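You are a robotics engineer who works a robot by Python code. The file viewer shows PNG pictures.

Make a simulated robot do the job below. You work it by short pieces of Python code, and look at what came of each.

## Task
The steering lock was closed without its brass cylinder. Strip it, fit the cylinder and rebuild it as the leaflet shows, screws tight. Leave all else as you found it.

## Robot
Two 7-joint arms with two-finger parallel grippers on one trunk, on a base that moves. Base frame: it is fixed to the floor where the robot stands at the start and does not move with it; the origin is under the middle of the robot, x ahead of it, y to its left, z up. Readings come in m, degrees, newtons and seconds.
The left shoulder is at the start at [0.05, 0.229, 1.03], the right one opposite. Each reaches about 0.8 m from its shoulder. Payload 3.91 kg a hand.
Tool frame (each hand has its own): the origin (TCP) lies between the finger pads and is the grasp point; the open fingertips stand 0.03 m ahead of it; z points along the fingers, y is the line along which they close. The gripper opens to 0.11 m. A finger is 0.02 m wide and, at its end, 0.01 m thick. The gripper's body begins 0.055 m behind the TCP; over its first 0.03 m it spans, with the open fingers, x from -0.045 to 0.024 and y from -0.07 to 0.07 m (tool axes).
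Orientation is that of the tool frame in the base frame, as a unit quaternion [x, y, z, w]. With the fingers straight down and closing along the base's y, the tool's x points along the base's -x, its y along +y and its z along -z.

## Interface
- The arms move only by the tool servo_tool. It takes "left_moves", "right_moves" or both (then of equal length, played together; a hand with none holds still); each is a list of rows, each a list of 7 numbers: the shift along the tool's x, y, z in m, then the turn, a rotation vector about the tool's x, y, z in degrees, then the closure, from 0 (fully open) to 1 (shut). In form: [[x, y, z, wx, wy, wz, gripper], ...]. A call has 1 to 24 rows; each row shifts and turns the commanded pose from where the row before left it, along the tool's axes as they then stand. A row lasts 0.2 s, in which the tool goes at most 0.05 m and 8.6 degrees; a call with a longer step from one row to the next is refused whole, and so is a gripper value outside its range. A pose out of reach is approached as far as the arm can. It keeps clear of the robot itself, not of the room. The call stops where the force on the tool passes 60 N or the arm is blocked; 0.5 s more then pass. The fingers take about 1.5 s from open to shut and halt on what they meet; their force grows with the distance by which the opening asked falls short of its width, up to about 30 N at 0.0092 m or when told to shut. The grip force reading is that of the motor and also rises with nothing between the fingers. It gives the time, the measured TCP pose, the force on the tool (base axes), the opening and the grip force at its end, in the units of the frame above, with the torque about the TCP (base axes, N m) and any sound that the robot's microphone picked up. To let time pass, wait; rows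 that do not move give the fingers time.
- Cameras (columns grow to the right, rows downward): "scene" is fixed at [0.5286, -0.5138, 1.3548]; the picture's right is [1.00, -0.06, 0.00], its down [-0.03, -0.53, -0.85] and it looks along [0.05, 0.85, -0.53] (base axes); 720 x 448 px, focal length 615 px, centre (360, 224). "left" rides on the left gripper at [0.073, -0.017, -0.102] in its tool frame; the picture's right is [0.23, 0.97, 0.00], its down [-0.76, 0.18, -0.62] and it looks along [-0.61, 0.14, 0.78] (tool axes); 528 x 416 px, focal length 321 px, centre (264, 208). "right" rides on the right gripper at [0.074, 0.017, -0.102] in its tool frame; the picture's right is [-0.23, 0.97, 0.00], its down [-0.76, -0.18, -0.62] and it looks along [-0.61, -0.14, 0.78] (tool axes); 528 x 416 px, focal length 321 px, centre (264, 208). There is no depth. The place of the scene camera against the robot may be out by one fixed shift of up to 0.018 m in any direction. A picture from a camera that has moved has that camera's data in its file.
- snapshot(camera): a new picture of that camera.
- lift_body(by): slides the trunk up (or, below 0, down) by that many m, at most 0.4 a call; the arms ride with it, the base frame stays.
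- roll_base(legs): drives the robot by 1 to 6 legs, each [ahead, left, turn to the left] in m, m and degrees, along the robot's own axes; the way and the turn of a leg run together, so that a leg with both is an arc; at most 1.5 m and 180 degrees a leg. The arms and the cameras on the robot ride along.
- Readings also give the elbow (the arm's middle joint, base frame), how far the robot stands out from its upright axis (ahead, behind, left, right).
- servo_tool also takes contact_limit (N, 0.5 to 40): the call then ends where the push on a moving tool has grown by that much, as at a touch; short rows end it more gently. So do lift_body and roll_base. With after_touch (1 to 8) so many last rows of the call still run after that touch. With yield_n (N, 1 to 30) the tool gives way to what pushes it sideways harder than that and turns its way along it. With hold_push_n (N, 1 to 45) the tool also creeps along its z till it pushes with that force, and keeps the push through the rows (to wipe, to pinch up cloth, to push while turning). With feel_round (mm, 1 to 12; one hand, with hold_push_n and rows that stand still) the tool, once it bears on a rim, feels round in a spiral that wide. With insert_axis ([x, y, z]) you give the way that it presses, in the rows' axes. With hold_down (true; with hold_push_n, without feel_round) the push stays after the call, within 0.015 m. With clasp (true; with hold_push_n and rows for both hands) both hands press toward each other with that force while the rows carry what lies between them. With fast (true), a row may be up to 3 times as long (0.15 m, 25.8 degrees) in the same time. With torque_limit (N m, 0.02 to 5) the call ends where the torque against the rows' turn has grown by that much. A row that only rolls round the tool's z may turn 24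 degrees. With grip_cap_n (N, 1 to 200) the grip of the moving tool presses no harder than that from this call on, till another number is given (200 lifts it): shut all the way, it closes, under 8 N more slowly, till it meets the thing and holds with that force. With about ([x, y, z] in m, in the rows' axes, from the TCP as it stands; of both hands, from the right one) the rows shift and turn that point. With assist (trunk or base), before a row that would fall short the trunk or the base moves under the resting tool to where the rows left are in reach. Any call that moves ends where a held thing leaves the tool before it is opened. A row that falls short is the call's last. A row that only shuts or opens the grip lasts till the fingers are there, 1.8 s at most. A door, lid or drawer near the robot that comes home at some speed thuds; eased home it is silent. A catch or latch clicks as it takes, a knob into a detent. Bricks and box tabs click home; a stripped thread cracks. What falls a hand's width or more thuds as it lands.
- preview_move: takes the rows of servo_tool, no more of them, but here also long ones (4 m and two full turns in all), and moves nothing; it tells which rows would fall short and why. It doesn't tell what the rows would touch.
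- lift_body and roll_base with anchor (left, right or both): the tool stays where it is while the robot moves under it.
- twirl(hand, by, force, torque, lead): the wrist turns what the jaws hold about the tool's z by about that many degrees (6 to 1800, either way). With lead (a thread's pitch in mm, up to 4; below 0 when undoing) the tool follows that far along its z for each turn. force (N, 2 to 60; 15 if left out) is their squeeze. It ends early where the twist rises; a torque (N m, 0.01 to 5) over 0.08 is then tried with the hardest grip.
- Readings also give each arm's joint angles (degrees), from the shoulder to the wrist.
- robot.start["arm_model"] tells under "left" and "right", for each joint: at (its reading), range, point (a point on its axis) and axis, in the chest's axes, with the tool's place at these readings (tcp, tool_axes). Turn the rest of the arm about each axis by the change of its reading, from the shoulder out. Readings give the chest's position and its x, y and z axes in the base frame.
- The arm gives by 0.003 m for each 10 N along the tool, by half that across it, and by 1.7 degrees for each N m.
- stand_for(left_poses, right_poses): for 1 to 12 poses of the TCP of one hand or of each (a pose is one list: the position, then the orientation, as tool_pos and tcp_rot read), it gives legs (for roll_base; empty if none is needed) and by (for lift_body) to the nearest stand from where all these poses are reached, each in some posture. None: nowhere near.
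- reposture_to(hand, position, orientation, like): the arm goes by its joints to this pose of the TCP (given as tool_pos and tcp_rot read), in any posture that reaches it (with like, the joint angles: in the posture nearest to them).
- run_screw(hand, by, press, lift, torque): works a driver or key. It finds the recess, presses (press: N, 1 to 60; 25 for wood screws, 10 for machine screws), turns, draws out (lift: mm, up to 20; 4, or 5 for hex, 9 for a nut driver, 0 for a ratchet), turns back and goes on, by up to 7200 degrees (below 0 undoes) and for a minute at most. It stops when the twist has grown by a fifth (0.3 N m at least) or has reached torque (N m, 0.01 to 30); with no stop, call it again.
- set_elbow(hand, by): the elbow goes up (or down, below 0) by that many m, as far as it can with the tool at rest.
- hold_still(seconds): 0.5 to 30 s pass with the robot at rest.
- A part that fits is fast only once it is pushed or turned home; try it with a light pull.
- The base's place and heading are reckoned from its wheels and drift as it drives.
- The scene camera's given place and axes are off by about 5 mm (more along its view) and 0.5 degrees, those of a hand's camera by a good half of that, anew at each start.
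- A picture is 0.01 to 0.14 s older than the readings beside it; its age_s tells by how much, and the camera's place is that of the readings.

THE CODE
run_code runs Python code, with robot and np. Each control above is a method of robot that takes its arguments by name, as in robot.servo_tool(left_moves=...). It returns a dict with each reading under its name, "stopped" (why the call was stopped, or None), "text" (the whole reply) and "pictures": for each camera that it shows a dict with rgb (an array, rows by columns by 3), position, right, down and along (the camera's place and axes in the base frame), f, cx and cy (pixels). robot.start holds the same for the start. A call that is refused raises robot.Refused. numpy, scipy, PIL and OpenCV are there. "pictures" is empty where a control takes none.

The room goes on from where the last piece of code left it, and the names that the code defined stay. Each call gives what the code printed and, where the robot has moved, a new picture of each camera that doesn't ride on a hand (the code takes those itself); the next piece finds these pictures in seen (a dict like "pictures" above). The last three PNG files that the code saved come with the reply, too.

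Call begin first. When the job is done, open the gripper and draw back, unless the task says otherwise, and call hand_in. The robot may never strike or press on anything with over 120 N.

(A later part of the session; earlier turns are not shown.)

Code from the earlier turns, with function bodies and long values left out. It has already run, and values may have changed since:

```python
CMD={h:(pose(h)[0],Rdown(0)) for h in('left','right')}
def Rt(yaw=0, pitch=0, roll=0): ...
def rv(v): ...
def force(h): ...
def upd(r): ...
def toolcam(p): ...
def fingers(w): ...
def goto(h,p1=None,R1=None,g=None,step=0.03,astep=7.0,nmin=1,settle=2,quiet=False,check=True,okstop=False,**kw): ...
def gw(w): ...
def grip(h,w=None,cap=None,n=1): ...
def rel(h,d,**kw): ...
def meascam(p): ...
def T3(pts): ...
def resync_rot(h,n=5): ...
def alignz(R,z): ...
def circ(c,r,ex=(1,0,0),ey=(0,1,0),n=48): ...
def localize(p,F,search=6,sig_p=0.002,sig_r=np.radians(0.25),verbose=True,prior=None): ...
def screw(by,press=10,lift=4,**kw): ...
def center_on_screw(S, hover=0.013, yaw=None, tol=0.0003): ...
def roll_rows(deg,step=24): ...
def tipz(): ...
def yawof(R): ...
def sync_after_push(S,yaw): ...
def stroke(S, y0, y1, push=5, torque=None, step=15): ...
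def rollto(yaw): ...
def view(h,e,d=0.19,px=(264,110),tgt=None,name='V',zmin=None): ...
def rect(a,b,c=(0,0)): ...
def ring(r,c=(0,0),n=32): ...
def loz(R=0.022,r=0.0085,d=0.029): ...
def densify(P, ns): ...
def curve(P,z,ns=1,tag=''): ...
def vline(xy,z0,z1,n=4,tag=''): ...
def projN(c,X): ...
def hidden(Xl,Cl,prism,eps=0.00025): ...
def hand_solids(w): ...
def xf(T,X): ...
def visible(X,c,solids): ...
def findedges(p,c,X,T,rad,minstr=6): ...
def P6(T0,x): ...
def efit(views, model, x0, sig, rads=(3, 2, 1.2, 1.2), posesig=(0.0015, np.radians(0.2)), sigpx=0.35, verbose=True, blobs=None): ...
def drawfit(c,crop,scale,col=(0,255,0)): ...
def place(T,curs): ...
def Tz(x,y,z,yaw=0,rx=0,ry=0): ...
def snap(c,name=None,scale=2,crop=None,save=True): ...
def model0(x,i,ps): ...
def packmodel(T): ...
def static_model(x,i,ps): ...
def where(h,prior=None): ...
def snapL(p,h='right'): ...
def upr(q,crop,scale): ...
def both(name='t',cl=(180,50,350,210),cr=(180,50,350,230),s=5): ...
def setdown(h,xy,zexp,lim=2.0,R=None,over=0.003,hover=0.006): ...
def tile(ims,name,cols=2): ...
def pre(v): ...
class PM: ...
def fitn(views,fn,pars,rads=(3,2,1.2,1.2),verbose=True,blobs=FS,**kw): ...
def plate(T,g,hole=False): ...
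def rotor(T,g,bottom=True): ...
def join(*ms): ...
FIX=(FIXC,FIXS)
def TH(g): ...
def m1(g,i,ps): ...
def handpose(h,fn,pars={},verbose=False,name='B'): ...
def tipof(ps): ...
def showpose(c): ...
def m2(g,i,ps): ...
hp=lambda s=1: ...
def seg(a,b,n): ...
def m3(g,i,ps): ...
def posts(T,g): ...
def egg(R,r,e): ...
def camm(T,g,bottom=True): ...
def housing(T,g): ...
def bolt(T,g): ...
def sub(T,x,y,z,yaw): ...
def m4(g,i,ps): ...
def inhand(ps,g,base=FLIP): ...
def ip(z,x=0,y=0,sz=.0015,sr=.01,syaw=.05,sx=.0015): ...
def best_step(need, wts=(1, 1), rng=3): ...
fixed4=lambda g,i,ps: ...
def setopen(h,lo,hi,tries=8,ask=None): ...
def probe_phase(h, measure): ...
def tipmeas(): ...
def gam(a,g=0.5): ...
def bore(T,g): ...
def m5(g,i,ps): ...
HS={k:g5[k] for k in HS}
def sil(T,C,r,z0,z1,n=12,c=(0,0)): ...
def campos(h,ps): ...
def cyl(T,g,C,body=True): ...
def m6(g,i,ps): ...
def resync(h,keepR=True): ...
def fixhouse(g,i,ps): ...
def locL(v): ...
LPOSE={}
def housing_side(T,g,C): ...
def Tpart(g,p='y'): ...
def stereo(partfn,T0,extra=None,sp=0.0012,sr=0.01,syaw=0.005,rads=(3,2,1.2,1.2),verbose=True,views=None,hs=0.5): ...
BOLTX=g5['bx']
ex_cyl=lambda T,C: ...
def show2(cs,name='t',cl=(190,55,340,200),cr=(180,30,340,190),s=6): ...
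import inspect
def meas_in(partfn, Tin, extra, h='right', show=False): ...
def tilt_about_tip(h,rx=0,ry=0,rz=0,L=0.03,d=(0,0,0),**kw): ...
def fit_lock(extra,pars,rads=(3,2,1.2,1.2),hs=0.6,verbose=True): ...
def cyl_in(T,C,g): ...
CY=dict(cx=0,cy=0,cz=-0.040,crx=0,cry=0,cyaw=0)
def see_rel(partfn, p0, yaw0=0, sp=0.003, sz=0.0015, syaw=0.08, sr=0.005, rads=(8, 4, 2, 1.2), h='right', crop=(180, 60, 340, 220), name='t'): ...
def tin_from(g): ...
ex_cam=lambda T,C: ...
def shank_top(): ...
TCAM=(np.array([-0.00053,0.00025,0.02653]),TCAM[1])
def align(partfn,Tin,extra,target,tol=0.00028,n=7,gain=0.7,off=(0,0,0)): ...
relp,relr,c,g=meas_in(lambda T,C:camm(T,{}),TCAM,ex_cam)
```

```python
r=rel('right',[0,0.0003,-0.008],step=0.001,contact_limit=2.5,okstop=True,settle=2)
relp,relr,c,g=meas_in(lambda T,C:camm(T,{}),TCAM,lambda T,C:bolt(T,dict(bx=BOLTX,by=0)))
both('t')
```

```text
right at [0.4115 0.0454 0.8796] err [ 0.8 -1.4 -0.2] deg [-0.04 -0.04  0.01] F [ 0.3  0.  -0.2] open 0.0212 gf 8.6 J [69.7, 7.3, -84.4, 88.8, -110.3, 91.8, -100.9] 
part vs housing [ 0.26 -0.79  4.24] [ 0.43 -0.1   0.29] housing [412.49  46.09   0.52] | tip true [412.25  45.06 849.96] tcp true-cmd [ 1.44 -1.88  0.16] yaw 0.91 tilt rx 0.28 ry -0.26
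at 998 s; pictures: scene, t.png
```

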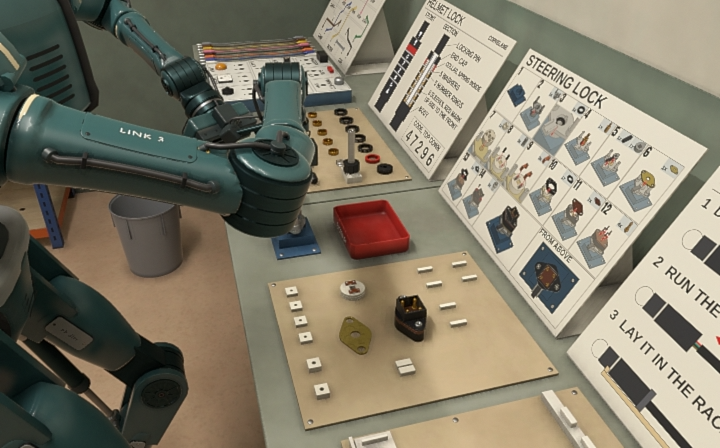

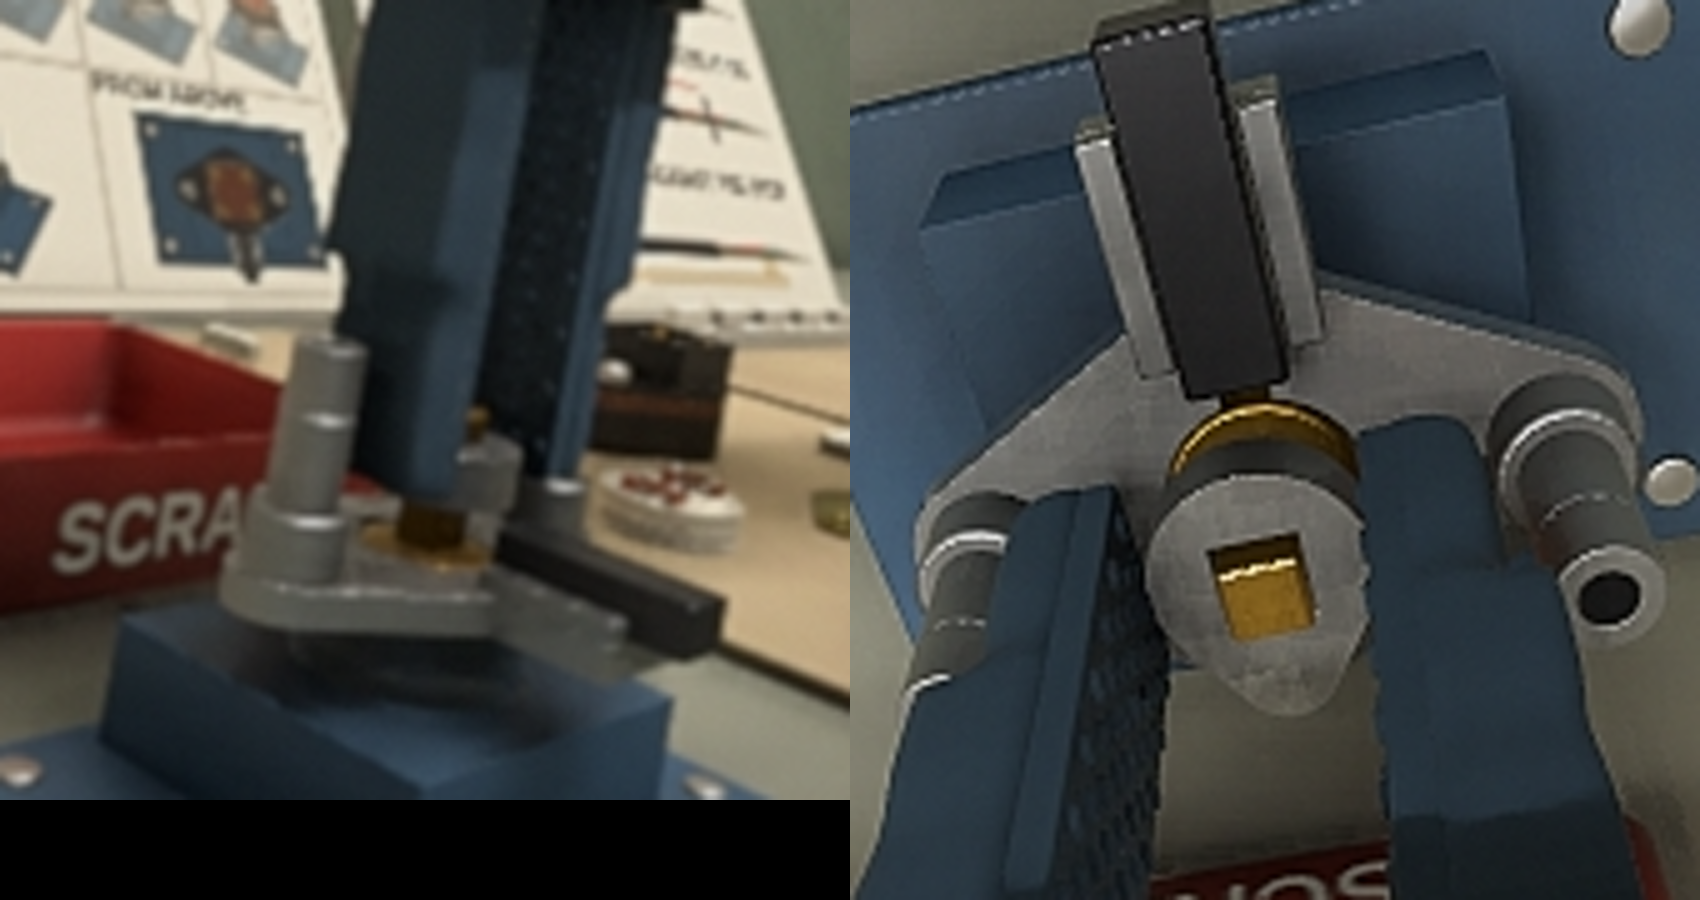

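```python
r=rel('right',[0,0.0004,-0.0015],step=0.0007,contact_limit=2.5,okstop=True,settle=2)
relp,relr,c,g=meas_in(lambda T,C:camm(T,{}),TCAM,lambda T,C:bolt(T,dict(bx=BOLTX,by=0)))
grip('right',0.0246,n=3)
both('t')
```

```text
right at [0.4129 0.0455 0.8787] err [ 2.3 -1.7  0.4] deg [-0.04 -0.04  0.01] F [ 0.1  0.  -0.6] open 0.0212 gf 8.8 J [69.6, 7.3, -84.5, 88.7, -110.4, 91.7, -100.9] 
part vs housing [ 0.34 -0.72  2.91] [ 0.45 -0.09  0.33] housing [412.46  46.05   0.48] | tip true [412.3   45.1  848.69] tcp true-cmd [ 1.49 -2.26  0.39] yaw 0.91 tilt rx 0.30 ry -0.25
right grip: open 0.0242 gf 0.1 F [-0.1 -0.1  0. ] M [0.04, 0.03, -0.01] pos [0.4129 0.0455 0.8787]
at 1000 s; pictures: scene, t.png
```

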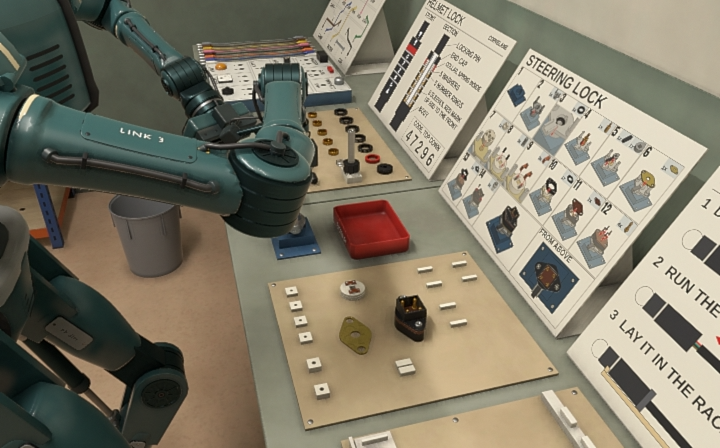

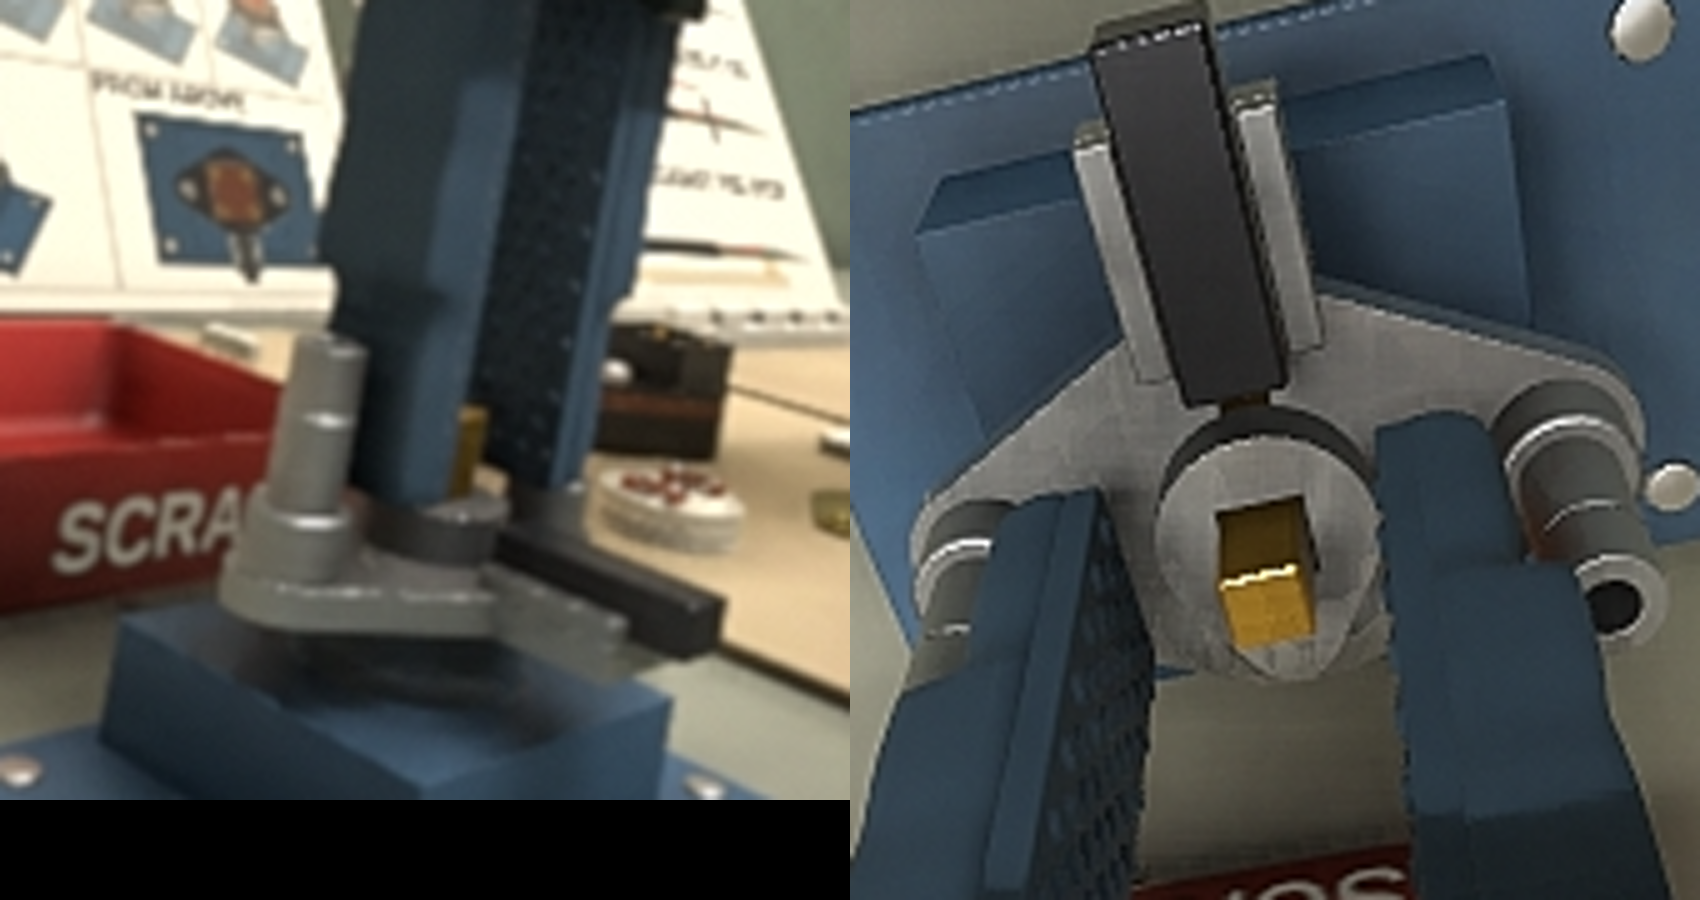

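```python
rel('right',[0,0,0.028],step=0.005,quiet=True,contact_limit=3)
grip('right',0.040)
def cam_in(T,g):
    g={**CM,**g};return camm((T[0]+T[1]@np.array([g['mx'],g['my'],g['mz']]),T[1]@rv([0,0,g['myaw']])),{})
CM=dict(mx=0,my=0,mz=-0.0036,myaw=0)
cypars=lambda:dict(cx=(CY['cx'],.0003),cy=(CY['cy'],.0003),cz=(CY['cz'],.0005),crx=(CY['crx'],.006),cry=(CY['cry'],.006),cyaw=(CY['cyaw'],.02))
g,cs=fit_lock(lambda T,C,g:join(cyl_in(T,C,g),cam_in(T,g),bolt(T,dict(bx=g['bx'],by=0))),dict(**cypars(),mx=(0,.001),my=(0,.001),mz=(-0.0036,.001),myaw=(0,.05),bx=(BOLTX,.001)))
show2(cs,cr=(180,60,340,220))
pl,Rl=CMD['left']
for s in(1,-1): print('left fingertip',pl+Rl@np.array([0,s*0.06,0.03]))
print('left cam',pl+Rl@np.array([0.073,-0.017,-0.102]));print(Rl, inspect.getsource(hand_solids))
```

```text
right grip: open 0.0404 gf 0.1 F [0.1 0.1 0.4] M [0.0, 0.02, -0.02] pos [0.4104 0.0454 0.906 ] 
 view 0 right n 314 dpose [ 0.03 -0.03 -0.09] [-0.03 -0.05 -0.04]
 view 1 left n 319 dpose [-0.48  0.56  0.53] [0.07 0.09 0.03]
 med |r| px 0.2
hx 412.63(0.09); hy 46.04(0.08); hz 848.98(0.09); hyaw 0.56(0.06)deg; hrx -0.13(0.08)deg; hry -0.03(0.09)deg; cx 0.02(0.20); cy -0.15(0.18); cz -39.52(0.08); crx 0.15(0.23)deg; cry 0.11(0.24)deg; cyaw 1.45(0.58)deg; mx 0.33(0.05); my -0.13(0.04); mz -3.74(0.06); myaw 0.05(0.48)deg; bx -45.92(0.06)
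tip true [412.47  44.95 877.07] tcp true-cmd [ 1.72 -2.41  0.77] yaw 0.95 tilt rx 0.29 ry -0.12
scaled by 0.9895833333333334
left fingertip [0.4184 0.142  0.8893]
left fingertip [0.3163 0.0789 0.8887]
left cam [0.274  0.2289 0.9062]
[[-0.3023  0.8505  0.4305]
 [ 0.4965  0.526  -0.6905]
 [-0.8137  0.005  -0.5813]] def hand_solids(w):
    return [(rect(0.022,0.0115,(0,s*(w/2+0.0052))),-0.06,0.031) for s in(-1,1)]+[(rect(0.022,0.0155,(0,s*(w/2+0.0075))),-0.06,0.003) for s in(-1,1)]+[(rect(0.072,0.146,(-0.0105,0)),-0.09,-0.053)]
at 1003 s; pictures: scene, t.png
```

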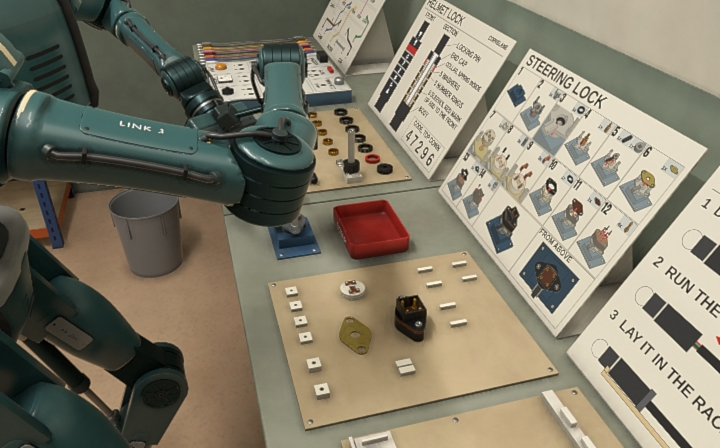

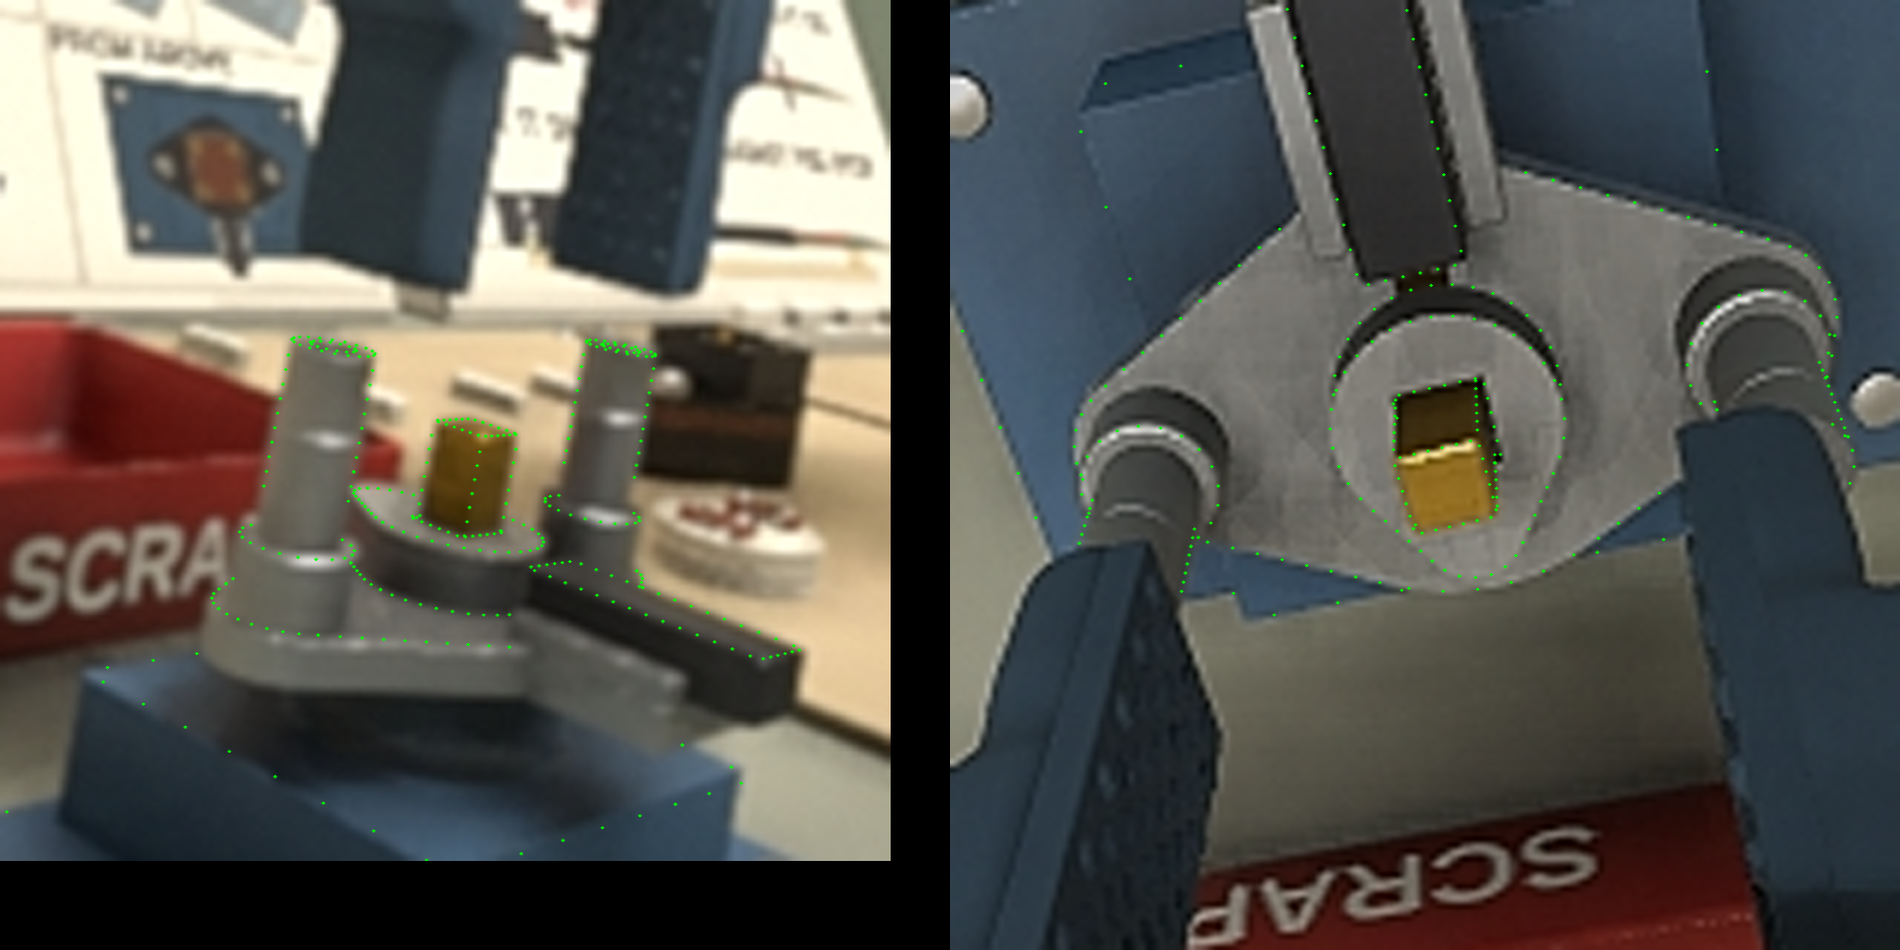

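```python
for k in HS: HS[k]=g[k]
for k in CY: CY[k]=g[k]
for k in CM: CM[k]=g[k]
LOBS=(CMD['left'][0].copy(),CMD['left'][1].copy())
goto('left',LOBS[0]-0.045*LOBS[1][:,2],LOBS[1],step=0.015);LPOSE.clear()
goto('right',[0.4108,0.047,0.935],Rt(1),quiet=True)
grip('right',0.001)
goto('right',[0.400,0.046,0.935],Rt(-89.4),quiet=True)
goto('right',[0.350,0.046,0.925],Rt(-89.4),quiet=True)
goto('right',[0.350,0.046,0.885],Rt(-89.4),step=0.01)
ex_all=lambda T,C,g:join(cyl_in(T,C,g),cam_in(T,g),bolt(T,dict(bx=g.get('bx',BOLTX),by=g.get('by',0))))
g,cs=fit_lock(ex_all,dict(bx=(BOLTX,.001),by=(0,.0005)))
show2(cs,cl=(170,50,340,200),cr=(180,40,420,200),s=5)
```

```text
left at [0.3349 0.1642 0.9332] err [-0.2  2.   0.6] deg [-0.15 -0.21  0.  ] F [-0.3  0.4  0.3] open 0.1104 gf 0.0 J [51.0, 82.9, -82.6, 139.7, 56.0, -19.4, 7.0] 
right grip: open 0.0001 gf 0.0 F [ 0.1 -0.1 -0.1] M [0.0, -0.01, -0.01] pos [0.4102 0.0467 0.9345] 
right at [0.3504 0.0449 0.8843] err [ 0.4 -1.1 -0.7] deg [-0.09 -0.07 -0.14] F [ 0.   0.3 -0.2] open 0.0001 gf 0.1 J [67.8, 8.4, -85.1, 101.2, -111.3, 95.5, 0.3] 
 view 0 right n 380 dpose [-0.07  0.17 -0.94] [-0.22 -0.1  -0.06]
 view 1 left n 328 dpose [-1.04  0.68  1.59] [0.3  0.18 0.07]
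 med |r| px 0.25
hx 412.47(0.08); hy 46.17(0.08); hz 848.77(0.10); hyaw 0.38(0.07)deg; hrx -0.04(0.07)deg; hry -0.08(0.09)deg; bx -46.14(0.06); by -0.14(0.05)
tip true [351.59  43.95 854.7 ] tcp true-cmd [ 1.52 -1.91 -0.3 ] yaw -89.53 tilt rx -0.26 ry -0.13
scaled by 0.7916666666666666
at 1014 s; pictures: scene, t.png
```

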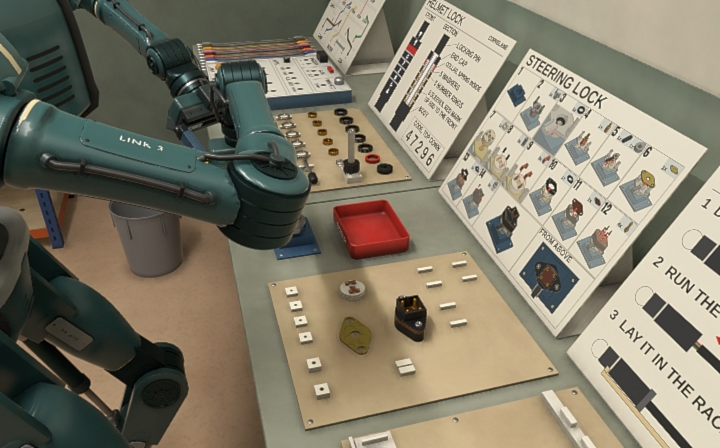

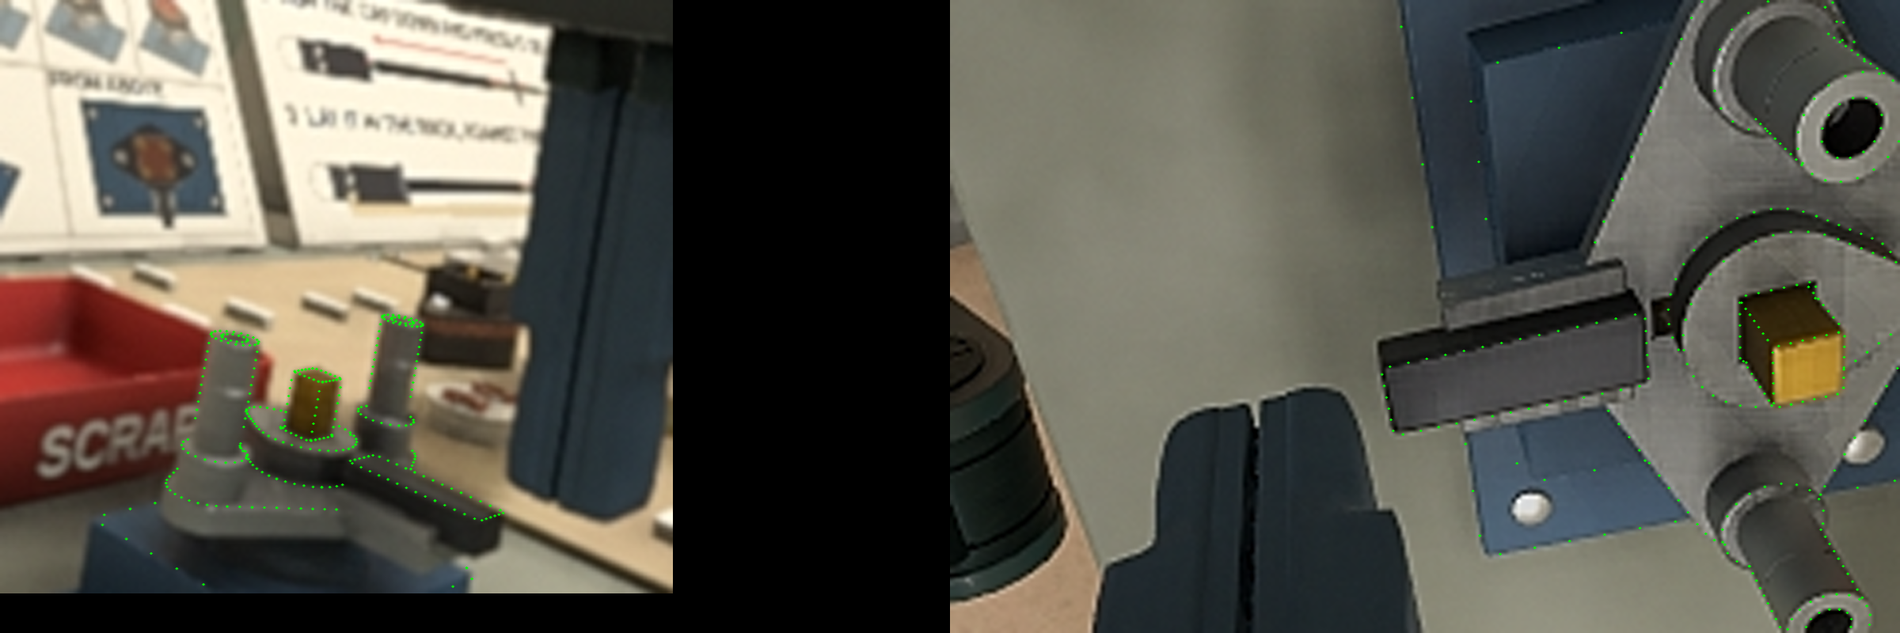

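```python
rel('right',[0,0.0018,-0.019],step=0.003,contact_limit=2.5)
def boltpos():
    global BOLTX
    v=pre(snap('right','B',save=False))
    g,cs=fitn([v],lambda g,i,ps:join(FIX,housing_side(TH(g),{},campos('right',ps)),ex_all(TH(g),campos('right',ps),g)),dict(**hp(0.4),bx=(BOLTX,.0015),by=(0,.0005)),rads=(4,2,1.2,1.2),verbose=False)
    BOLTX=g['bx'];print('bx %.2f by %.2f hx %.2f'%(g['bx']*1e3,g['by']*1e3,g['hx']*1e3),end=' | ');showpose(cs[0]);return g,cs[0]
g,c=boltpos()
rel('right',[0.003,0,0],step=0.001,contact_limit=2,quiet=True);g,c=boltpos()
for i in range(8):
    if BOLTX>-0.0437: break
    r=rel('right',[0.0008,0,0],step=0.0004,contact_limit=2,quiet=True,okstop=True);g,c=boltpos()
    if r['stopped']: break
tile([drawfit(c,(200,60,420,220),6)],'t',cols=1)
```

```text
right at [0.3504 0.0464 0.866 ] err [ 0.4 -1.4  0. ] deg [-0.09 -0.07 -0.14] F [-0.  -0.3  0.3] open 0.0001 gf 0.0 J [66.3, 8.2, -86.8, 99.9, -113.2, 93.5, -0.2] 
bx -46.14 by -0.19 hx 412.46 | tip true [350.87  45.51 836.22] tcp true-cmd [ 0.83 -2.18  0.22] yaw -89.48 tilt rx -0.21 ry -0.08
bx -46.10 by -0.13 hx 412.45 | tip true [354.72  45.07 836.28] tcp true-cmd [ 1.68 -2.63  0.28] yaw -89.48 tilt rx -0.18 ry -0.08
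bx -46.13 by -0.12 hx 412.45 | tip true [354.57  44.88 836.11] tcp true-cmd [ 0.74 -2.82  0.11] yaw -89.47 tilt rx -0.21 ry -0.06
bx -46.03 by -0.13 hx 412.48 | tip true [355.8   45.69 836.22] tcp true-cmd [ 1.16 -2.01  0.22] yaw -89.46 tilt rx -0.19 ry -0.07
bx -45.74 by -0.22 hx 412.48 | tip true [356.8   45.42 836.31] tcp true-cmd [ 1.37 -2.29  0.31] yaw -89.50 tilt rx -0.17 ry -0.06
bx -44.73 by -0.26 hx 412.54 | tip true [357.82  45.15 836.41] tcp true-cmd [ 1.6  -2.55  0.41] yaw -89.48 tilt rx -0.18 ry -0.04
bx -43.76 by -0.38 hx 412.49 | tip true [358.76  44.9  836.4 ] tcp true-cmd [ 1.74 -2.78  0.39] yaw -89.49 tilt rx -0.21 ry -0.05
bx -42.55 by -0.18 hx 412.58 | tip true [360.02  45.59 836.51] tcp true-cmd [ 2.21 -2.13  0.51] yaw -89.51 tilt rx -0.16 ry -0.02
at 1025 s; pictures: scene, t.png
```

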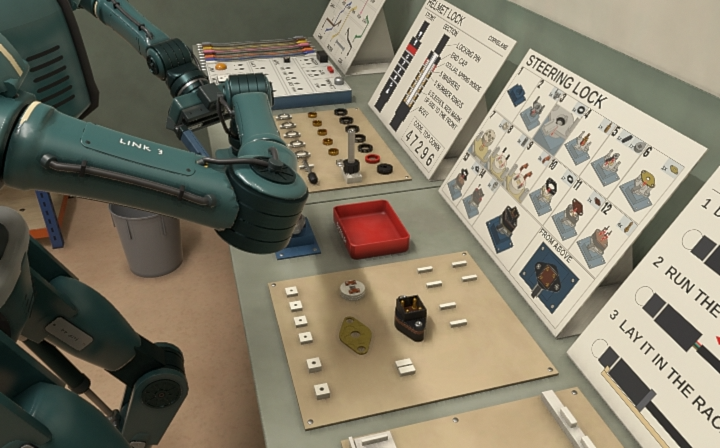

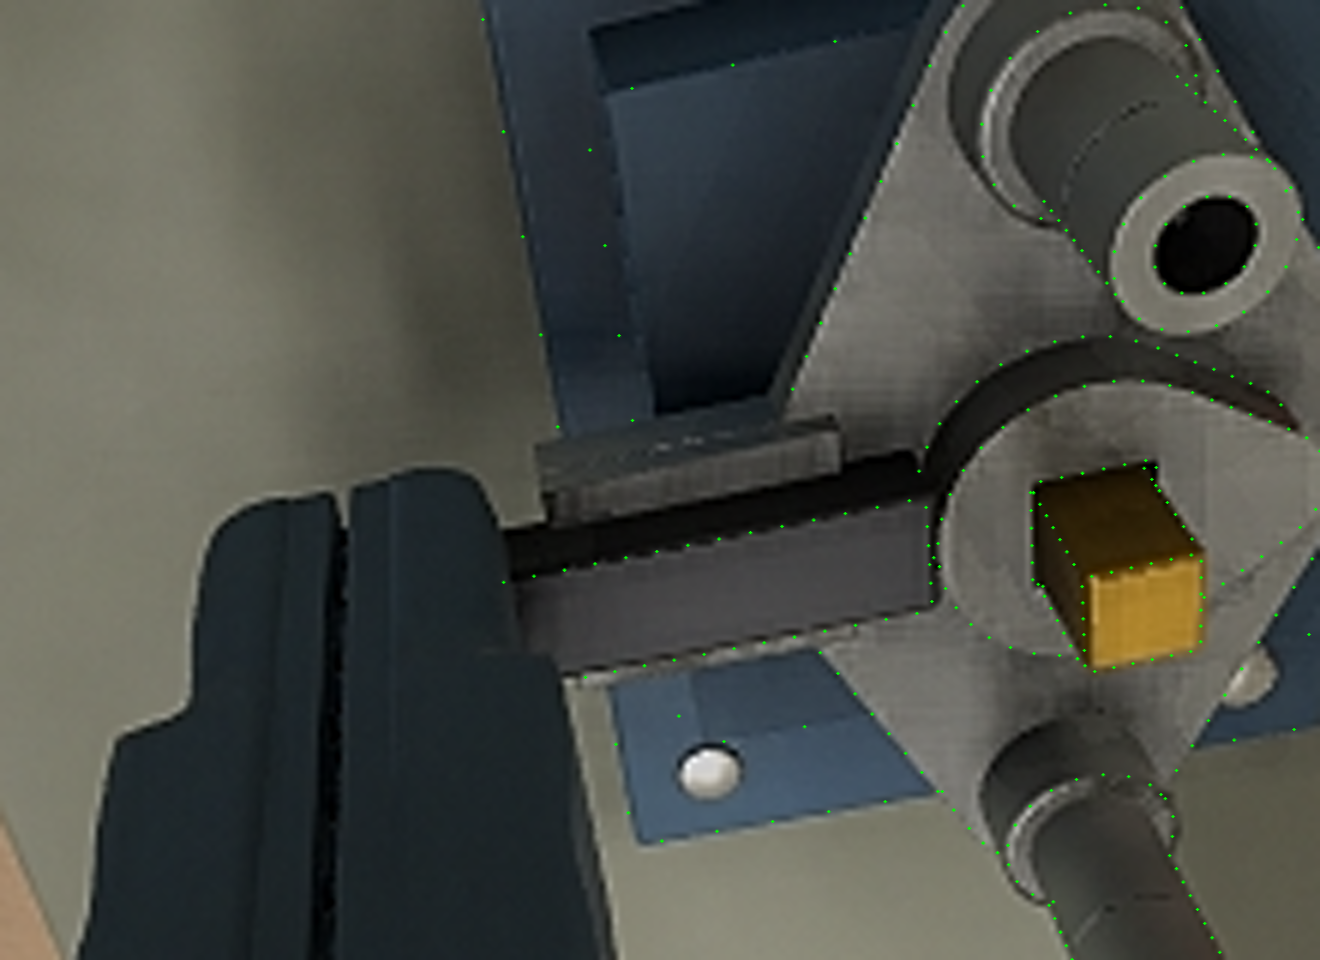

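```python
rel('right',[-0.006,0,0],step=0.002,quiet=True)
rel('right',[0,0,0.025],step=0.01,quiet=True)
g,cs=fit_lock(ex_all,dict(bx=(BOLTX,.001),by=(0,.0005),mx=(CM['mx'],.0005),my=(CM['my'],.0005),myaw=(0,.03)))
show2(cs,cl=(170,80,340,200),cr=(240,50,440,200),s=6)
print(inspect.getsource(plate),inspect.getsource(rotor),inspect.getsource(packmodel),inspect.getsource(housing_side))
```

```text
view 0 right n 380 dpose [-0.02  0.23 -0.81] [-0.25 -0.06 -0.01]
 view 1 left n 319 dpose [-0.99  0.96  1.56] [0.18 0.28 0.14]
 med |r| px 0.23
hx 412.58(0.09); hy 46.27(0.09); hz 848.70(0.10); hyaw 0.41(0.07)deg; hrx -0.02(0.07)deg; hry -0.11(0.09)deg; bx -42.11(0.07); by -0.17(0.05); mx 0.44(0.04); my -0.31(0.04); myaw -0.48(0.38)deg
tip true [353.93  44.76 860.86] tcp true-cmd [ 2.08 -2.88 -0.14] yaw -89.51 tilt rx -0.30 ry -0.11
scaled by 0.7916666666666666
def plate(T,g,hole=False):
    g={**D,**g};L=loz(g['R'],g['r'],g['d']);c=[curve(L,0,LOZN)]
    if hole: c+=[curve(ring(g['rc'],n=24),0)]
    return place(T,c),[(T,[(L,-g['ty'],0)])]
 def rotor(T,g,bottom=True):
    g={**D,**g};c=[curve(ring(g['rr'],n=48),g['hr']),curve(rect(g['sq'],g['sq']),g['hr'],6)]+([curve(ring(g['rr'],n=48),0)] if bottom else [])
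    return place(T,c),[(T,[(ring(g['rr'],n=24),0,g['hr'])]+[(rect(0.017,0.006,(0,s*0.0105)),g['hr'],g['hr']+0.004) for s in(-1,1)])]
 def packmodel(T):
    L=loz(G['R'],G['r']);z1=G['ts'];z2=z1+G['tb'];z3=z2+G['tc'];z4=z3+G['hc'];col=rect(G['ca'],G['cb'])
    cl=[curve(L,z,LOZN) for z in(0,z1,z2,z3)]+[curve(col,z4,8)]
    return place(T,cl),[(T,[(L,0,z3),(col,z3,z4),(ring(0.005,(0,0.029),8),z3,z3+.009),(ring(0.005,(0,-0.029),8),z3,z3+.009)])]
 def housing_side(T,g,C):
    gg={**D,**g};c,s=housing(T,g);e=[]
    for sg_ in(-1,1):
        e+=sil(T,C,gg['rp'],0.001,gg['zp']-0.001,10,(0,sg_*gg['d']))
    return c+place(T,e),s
at 1027 s; pictures: scene, t.png
```

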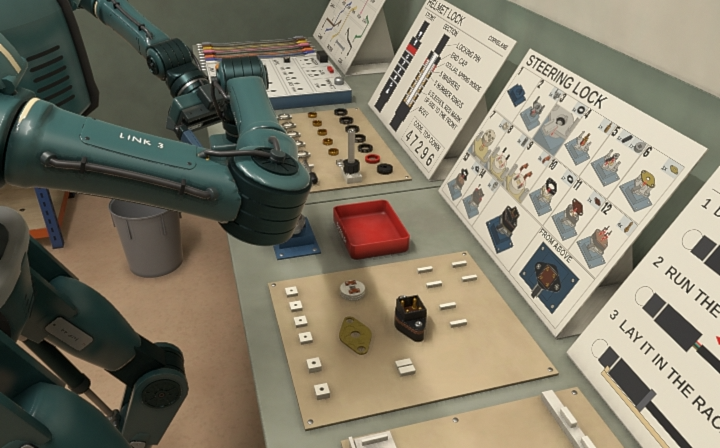

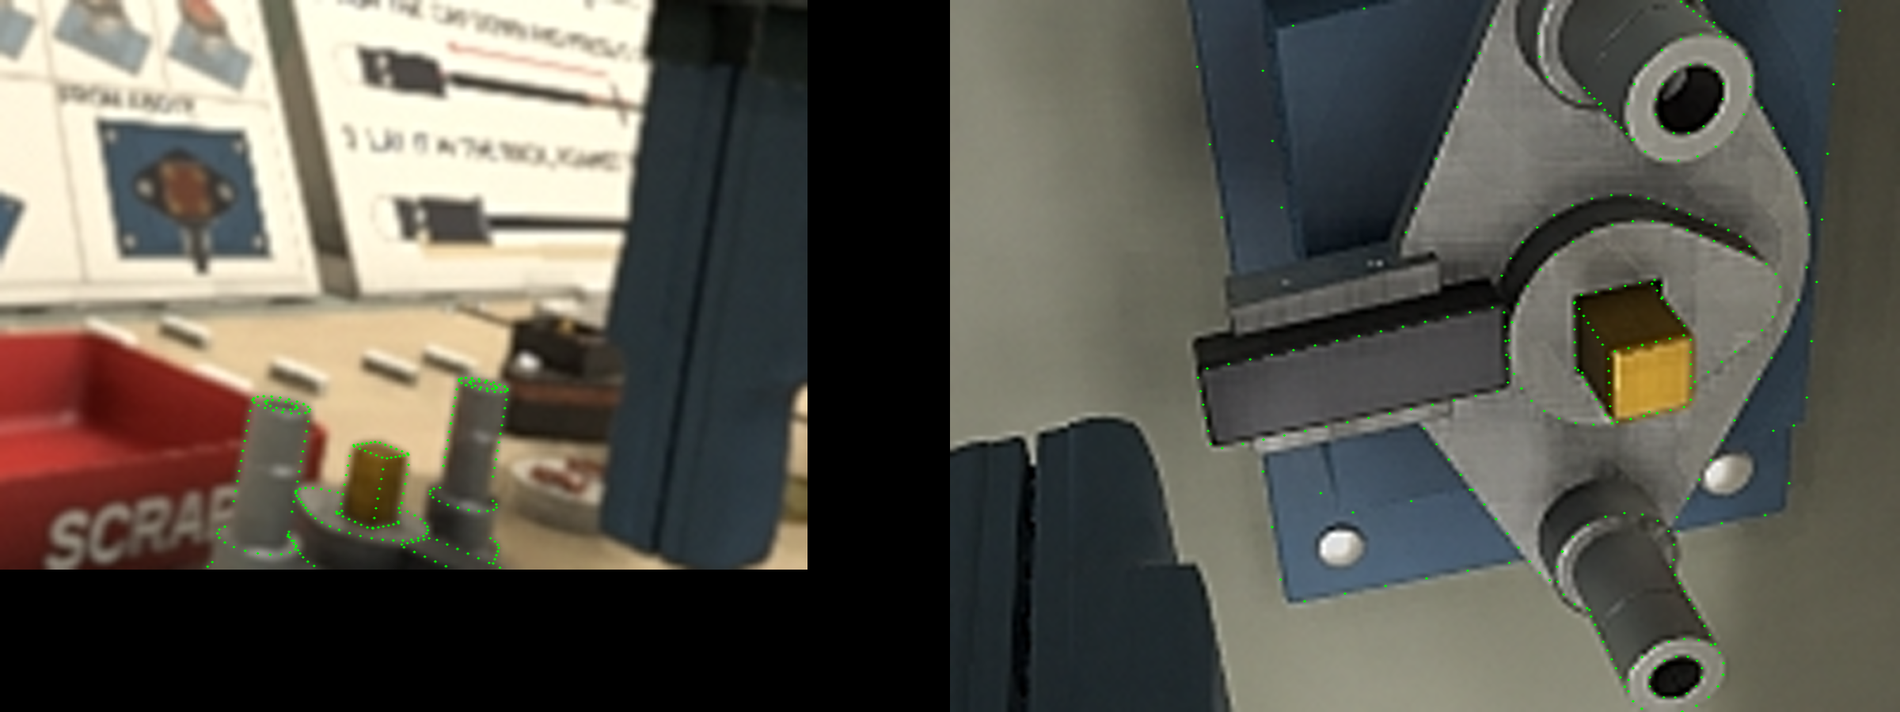

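```python
BOLTX=g['bx']
goto('right',[0.3805,0.0476,0.891],step=0.01,quiet=True)
goto('right',[0.3805,0.0476,0.880],step=0.004)
g,c=boltpos()
r=rel('right',[0,0,-0.007],step=0.0004,contact_limit=1.2,okstop=True,settle=2)
g,c=boltpos()
print(force('right'))
tile([drawfit(c,(200,60,420,220),6)],'t',cols=1)
```

```text
right at [0.3815 0.0468 0.8802] err [ 1.  -0.8  0.2] deg [-0.09 -0.07 -0.14] F [ 0.4  0.5 -0.2] open 0.0001 gf 0.1 J [68.8, 7.9, -85.0, 94.8, -110.7, 93.5, -5.1] 
bx -41.81 by -0.13 hx 412.73 | tip true [382.25  44.93 850.45] tcp true-cmd [ 1.77 -2.6   0.45] yaw -89.42 tilt rx -0.13 ry 0.04
right at [0.3818 0.047  0.8765] err [ 1.3 -0.6  3.5] deg [-0.09 -0.07 -0.14] F [ 0.3  0.4 -0.2] open 0.0001 gf 0.0 J [68.5, 7.8, -85.3, 94.6, -111.1, 93.2, -5.2] ['stopped in row 12 (right hand): the force on the tool change']
bx -41.90 by -0.12 hx 412.69 | tip true [382.15  45.02 846.78] tcp true-cmd [ 1.65 -2.5   0.27] yaw -89.39 tilt rx -0.16 ry -0.00
[ 0.3011  0.4464 -0.2   ]
at 1032 s; pictures: scene, t.png
```

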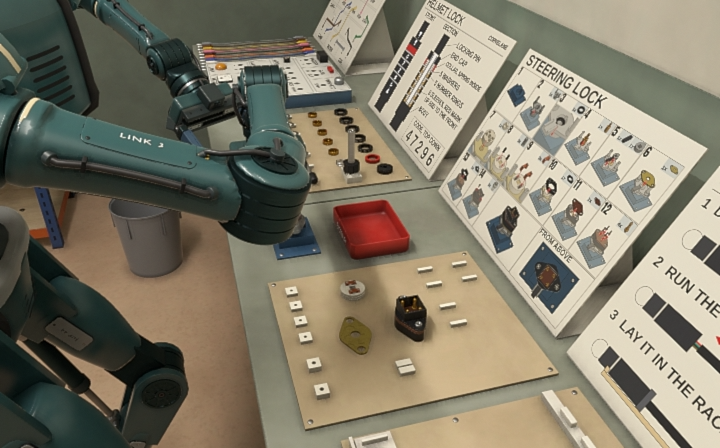

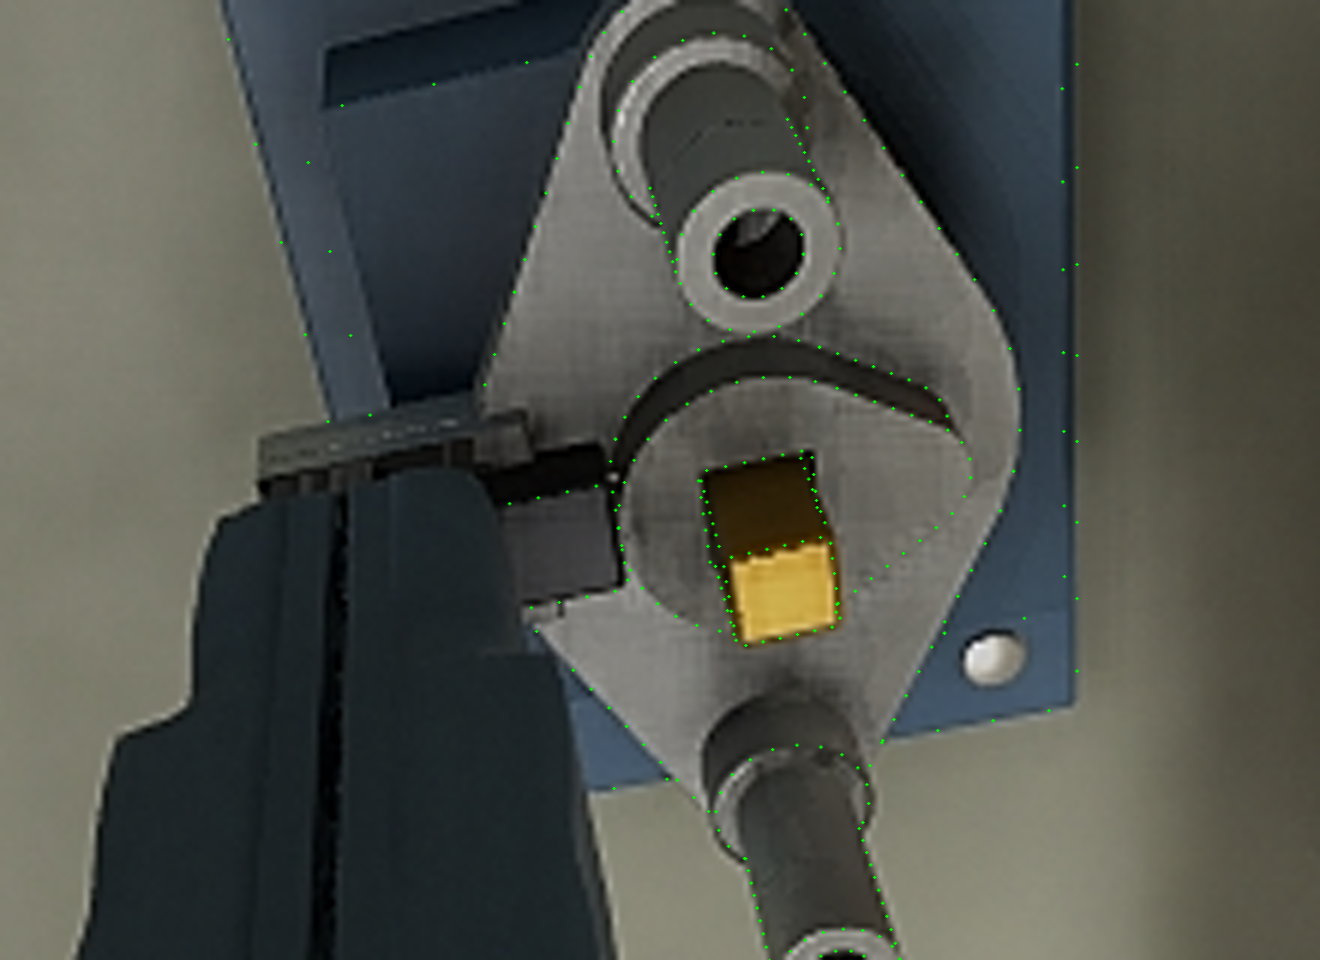

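```python
for i in range(4):
    rel('right',[0,0,-0.0005],quiet=True,settle=4);f=force('right');print(f.round(1))
    if f[2]>0.9: break
g,c=boltpos()
for i in range(5):
    rel('right',[-0.0005,0,0],quiet=True,settle=4);print(force('right').round(1),end=' ');g,c=boltpos()
    if BOLTX<-0.0426: break
rel('right',[0,0,0.004],step=0.001,quiet=True)
g,c=boltpos()
goto('right',[0.3805,0.0476,0.90],step=0.01,quiet=True)
goto('right',[0.357,0.0476,0.895],step=0.01,quiet=True)
g,cs=fit_lock(ex_all,dict(bx=(BOLTX,.001),by=(0,.0005),mx=(CM['mx'],.0005),my=(CM['my'],.0005),myaw=(0,.03)))
show2(cs,cl=(170,50,340,170),cr=(240,50,440,200),s=6)
```

```text
[-0.4 -0.4  0.3]
[-0.3 -0.2  2.6]
bx -41.86 by -0.10 hx 412.70 | tip true [382.2   45.09 846.76] tcp true-cmd [ 1.7  -2.42  1.26] yaw -89.40 tilt rx -0.16 ry 0.01
[-0.  -0.4  2.8] bx -41.85 by -0.09 hx 412.68 | tip true [382.18  45.09 846.73] tcp true-cmd [ 2.18 -2.43  1.23] yaw -89.40 tilt rx -0.16 ry -0.01
[ 1.  -0.2  2.6] bx -41.94 by -0.07 hx 412.53 | tip true [381.88  45.19 846.91] tcp true-cmd [ 2.51 -2.33  1.41] yaw -89.46 tilt rx -0.16 ry 0.25
[ 0.8 -0.5  2.5] bx -41.93 by -0.05 hx 412.52 | tip true [381.86  45.23 846.9 ] tcp true-cmd [ 3.   -2.28  1.4 ] yaw -89.46 tilt rx -0.18 ry 0.26
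[ 0.8 -0.6  3. ] bx -41.19 by 0.04 hx 412.25 | tip true [381.55  45.32 846.98] tcp true-cmd [ 3.46 -2.19  1.47] yaw -89.46 tilt rx -0.18 ry 0.77
[0.7 0.1 2.5] bx -41.28 by -0.14 hx 412.01 | tip true [380.28  44.93 847.02] tcp true-cmd [ 2.56 -2.63  1.51] yaw -89.40 tilt rx -0.06 ry 0.53
bx -41.03 by -0.49 hx 412.62 | tip true [379.54  44.89 850.14] tcp true-cmd [ 1.55 -2.63  0.64] yaw -89.36 tilt rx -0.15 ry 0.02
 view 0 right n 376 dpose [-0.31  0.22 -0.62] [-0.19 -0.19 -0.03]
 view 1 left n 323 dpose [-0.82  0.9   1.65] [0.24 0.29 0.03]
 med |r| px 0.22
hx 412.51(0.09); hy 46.12(0.09); hz 848.65(0.10); hyaw 0.29(0.07)deg; hrx 0.04(0.07)deg; hry -0.06(0.09)deg; bx -40.91(0.09); by -0.50(0.05); mx 0.44(0.04); my -0.23(0.04); myaw -0.38(0.39)deg
tip true [358.82  45.45 865.1 ] tcp true-cmd [ 1.8  -2.04  0.1 ] yaw -89.46 tilt rx -0.22 ry -0.04
scaled by 0.7916666666666666
at 1044 s; pictures: scene, t.png
```

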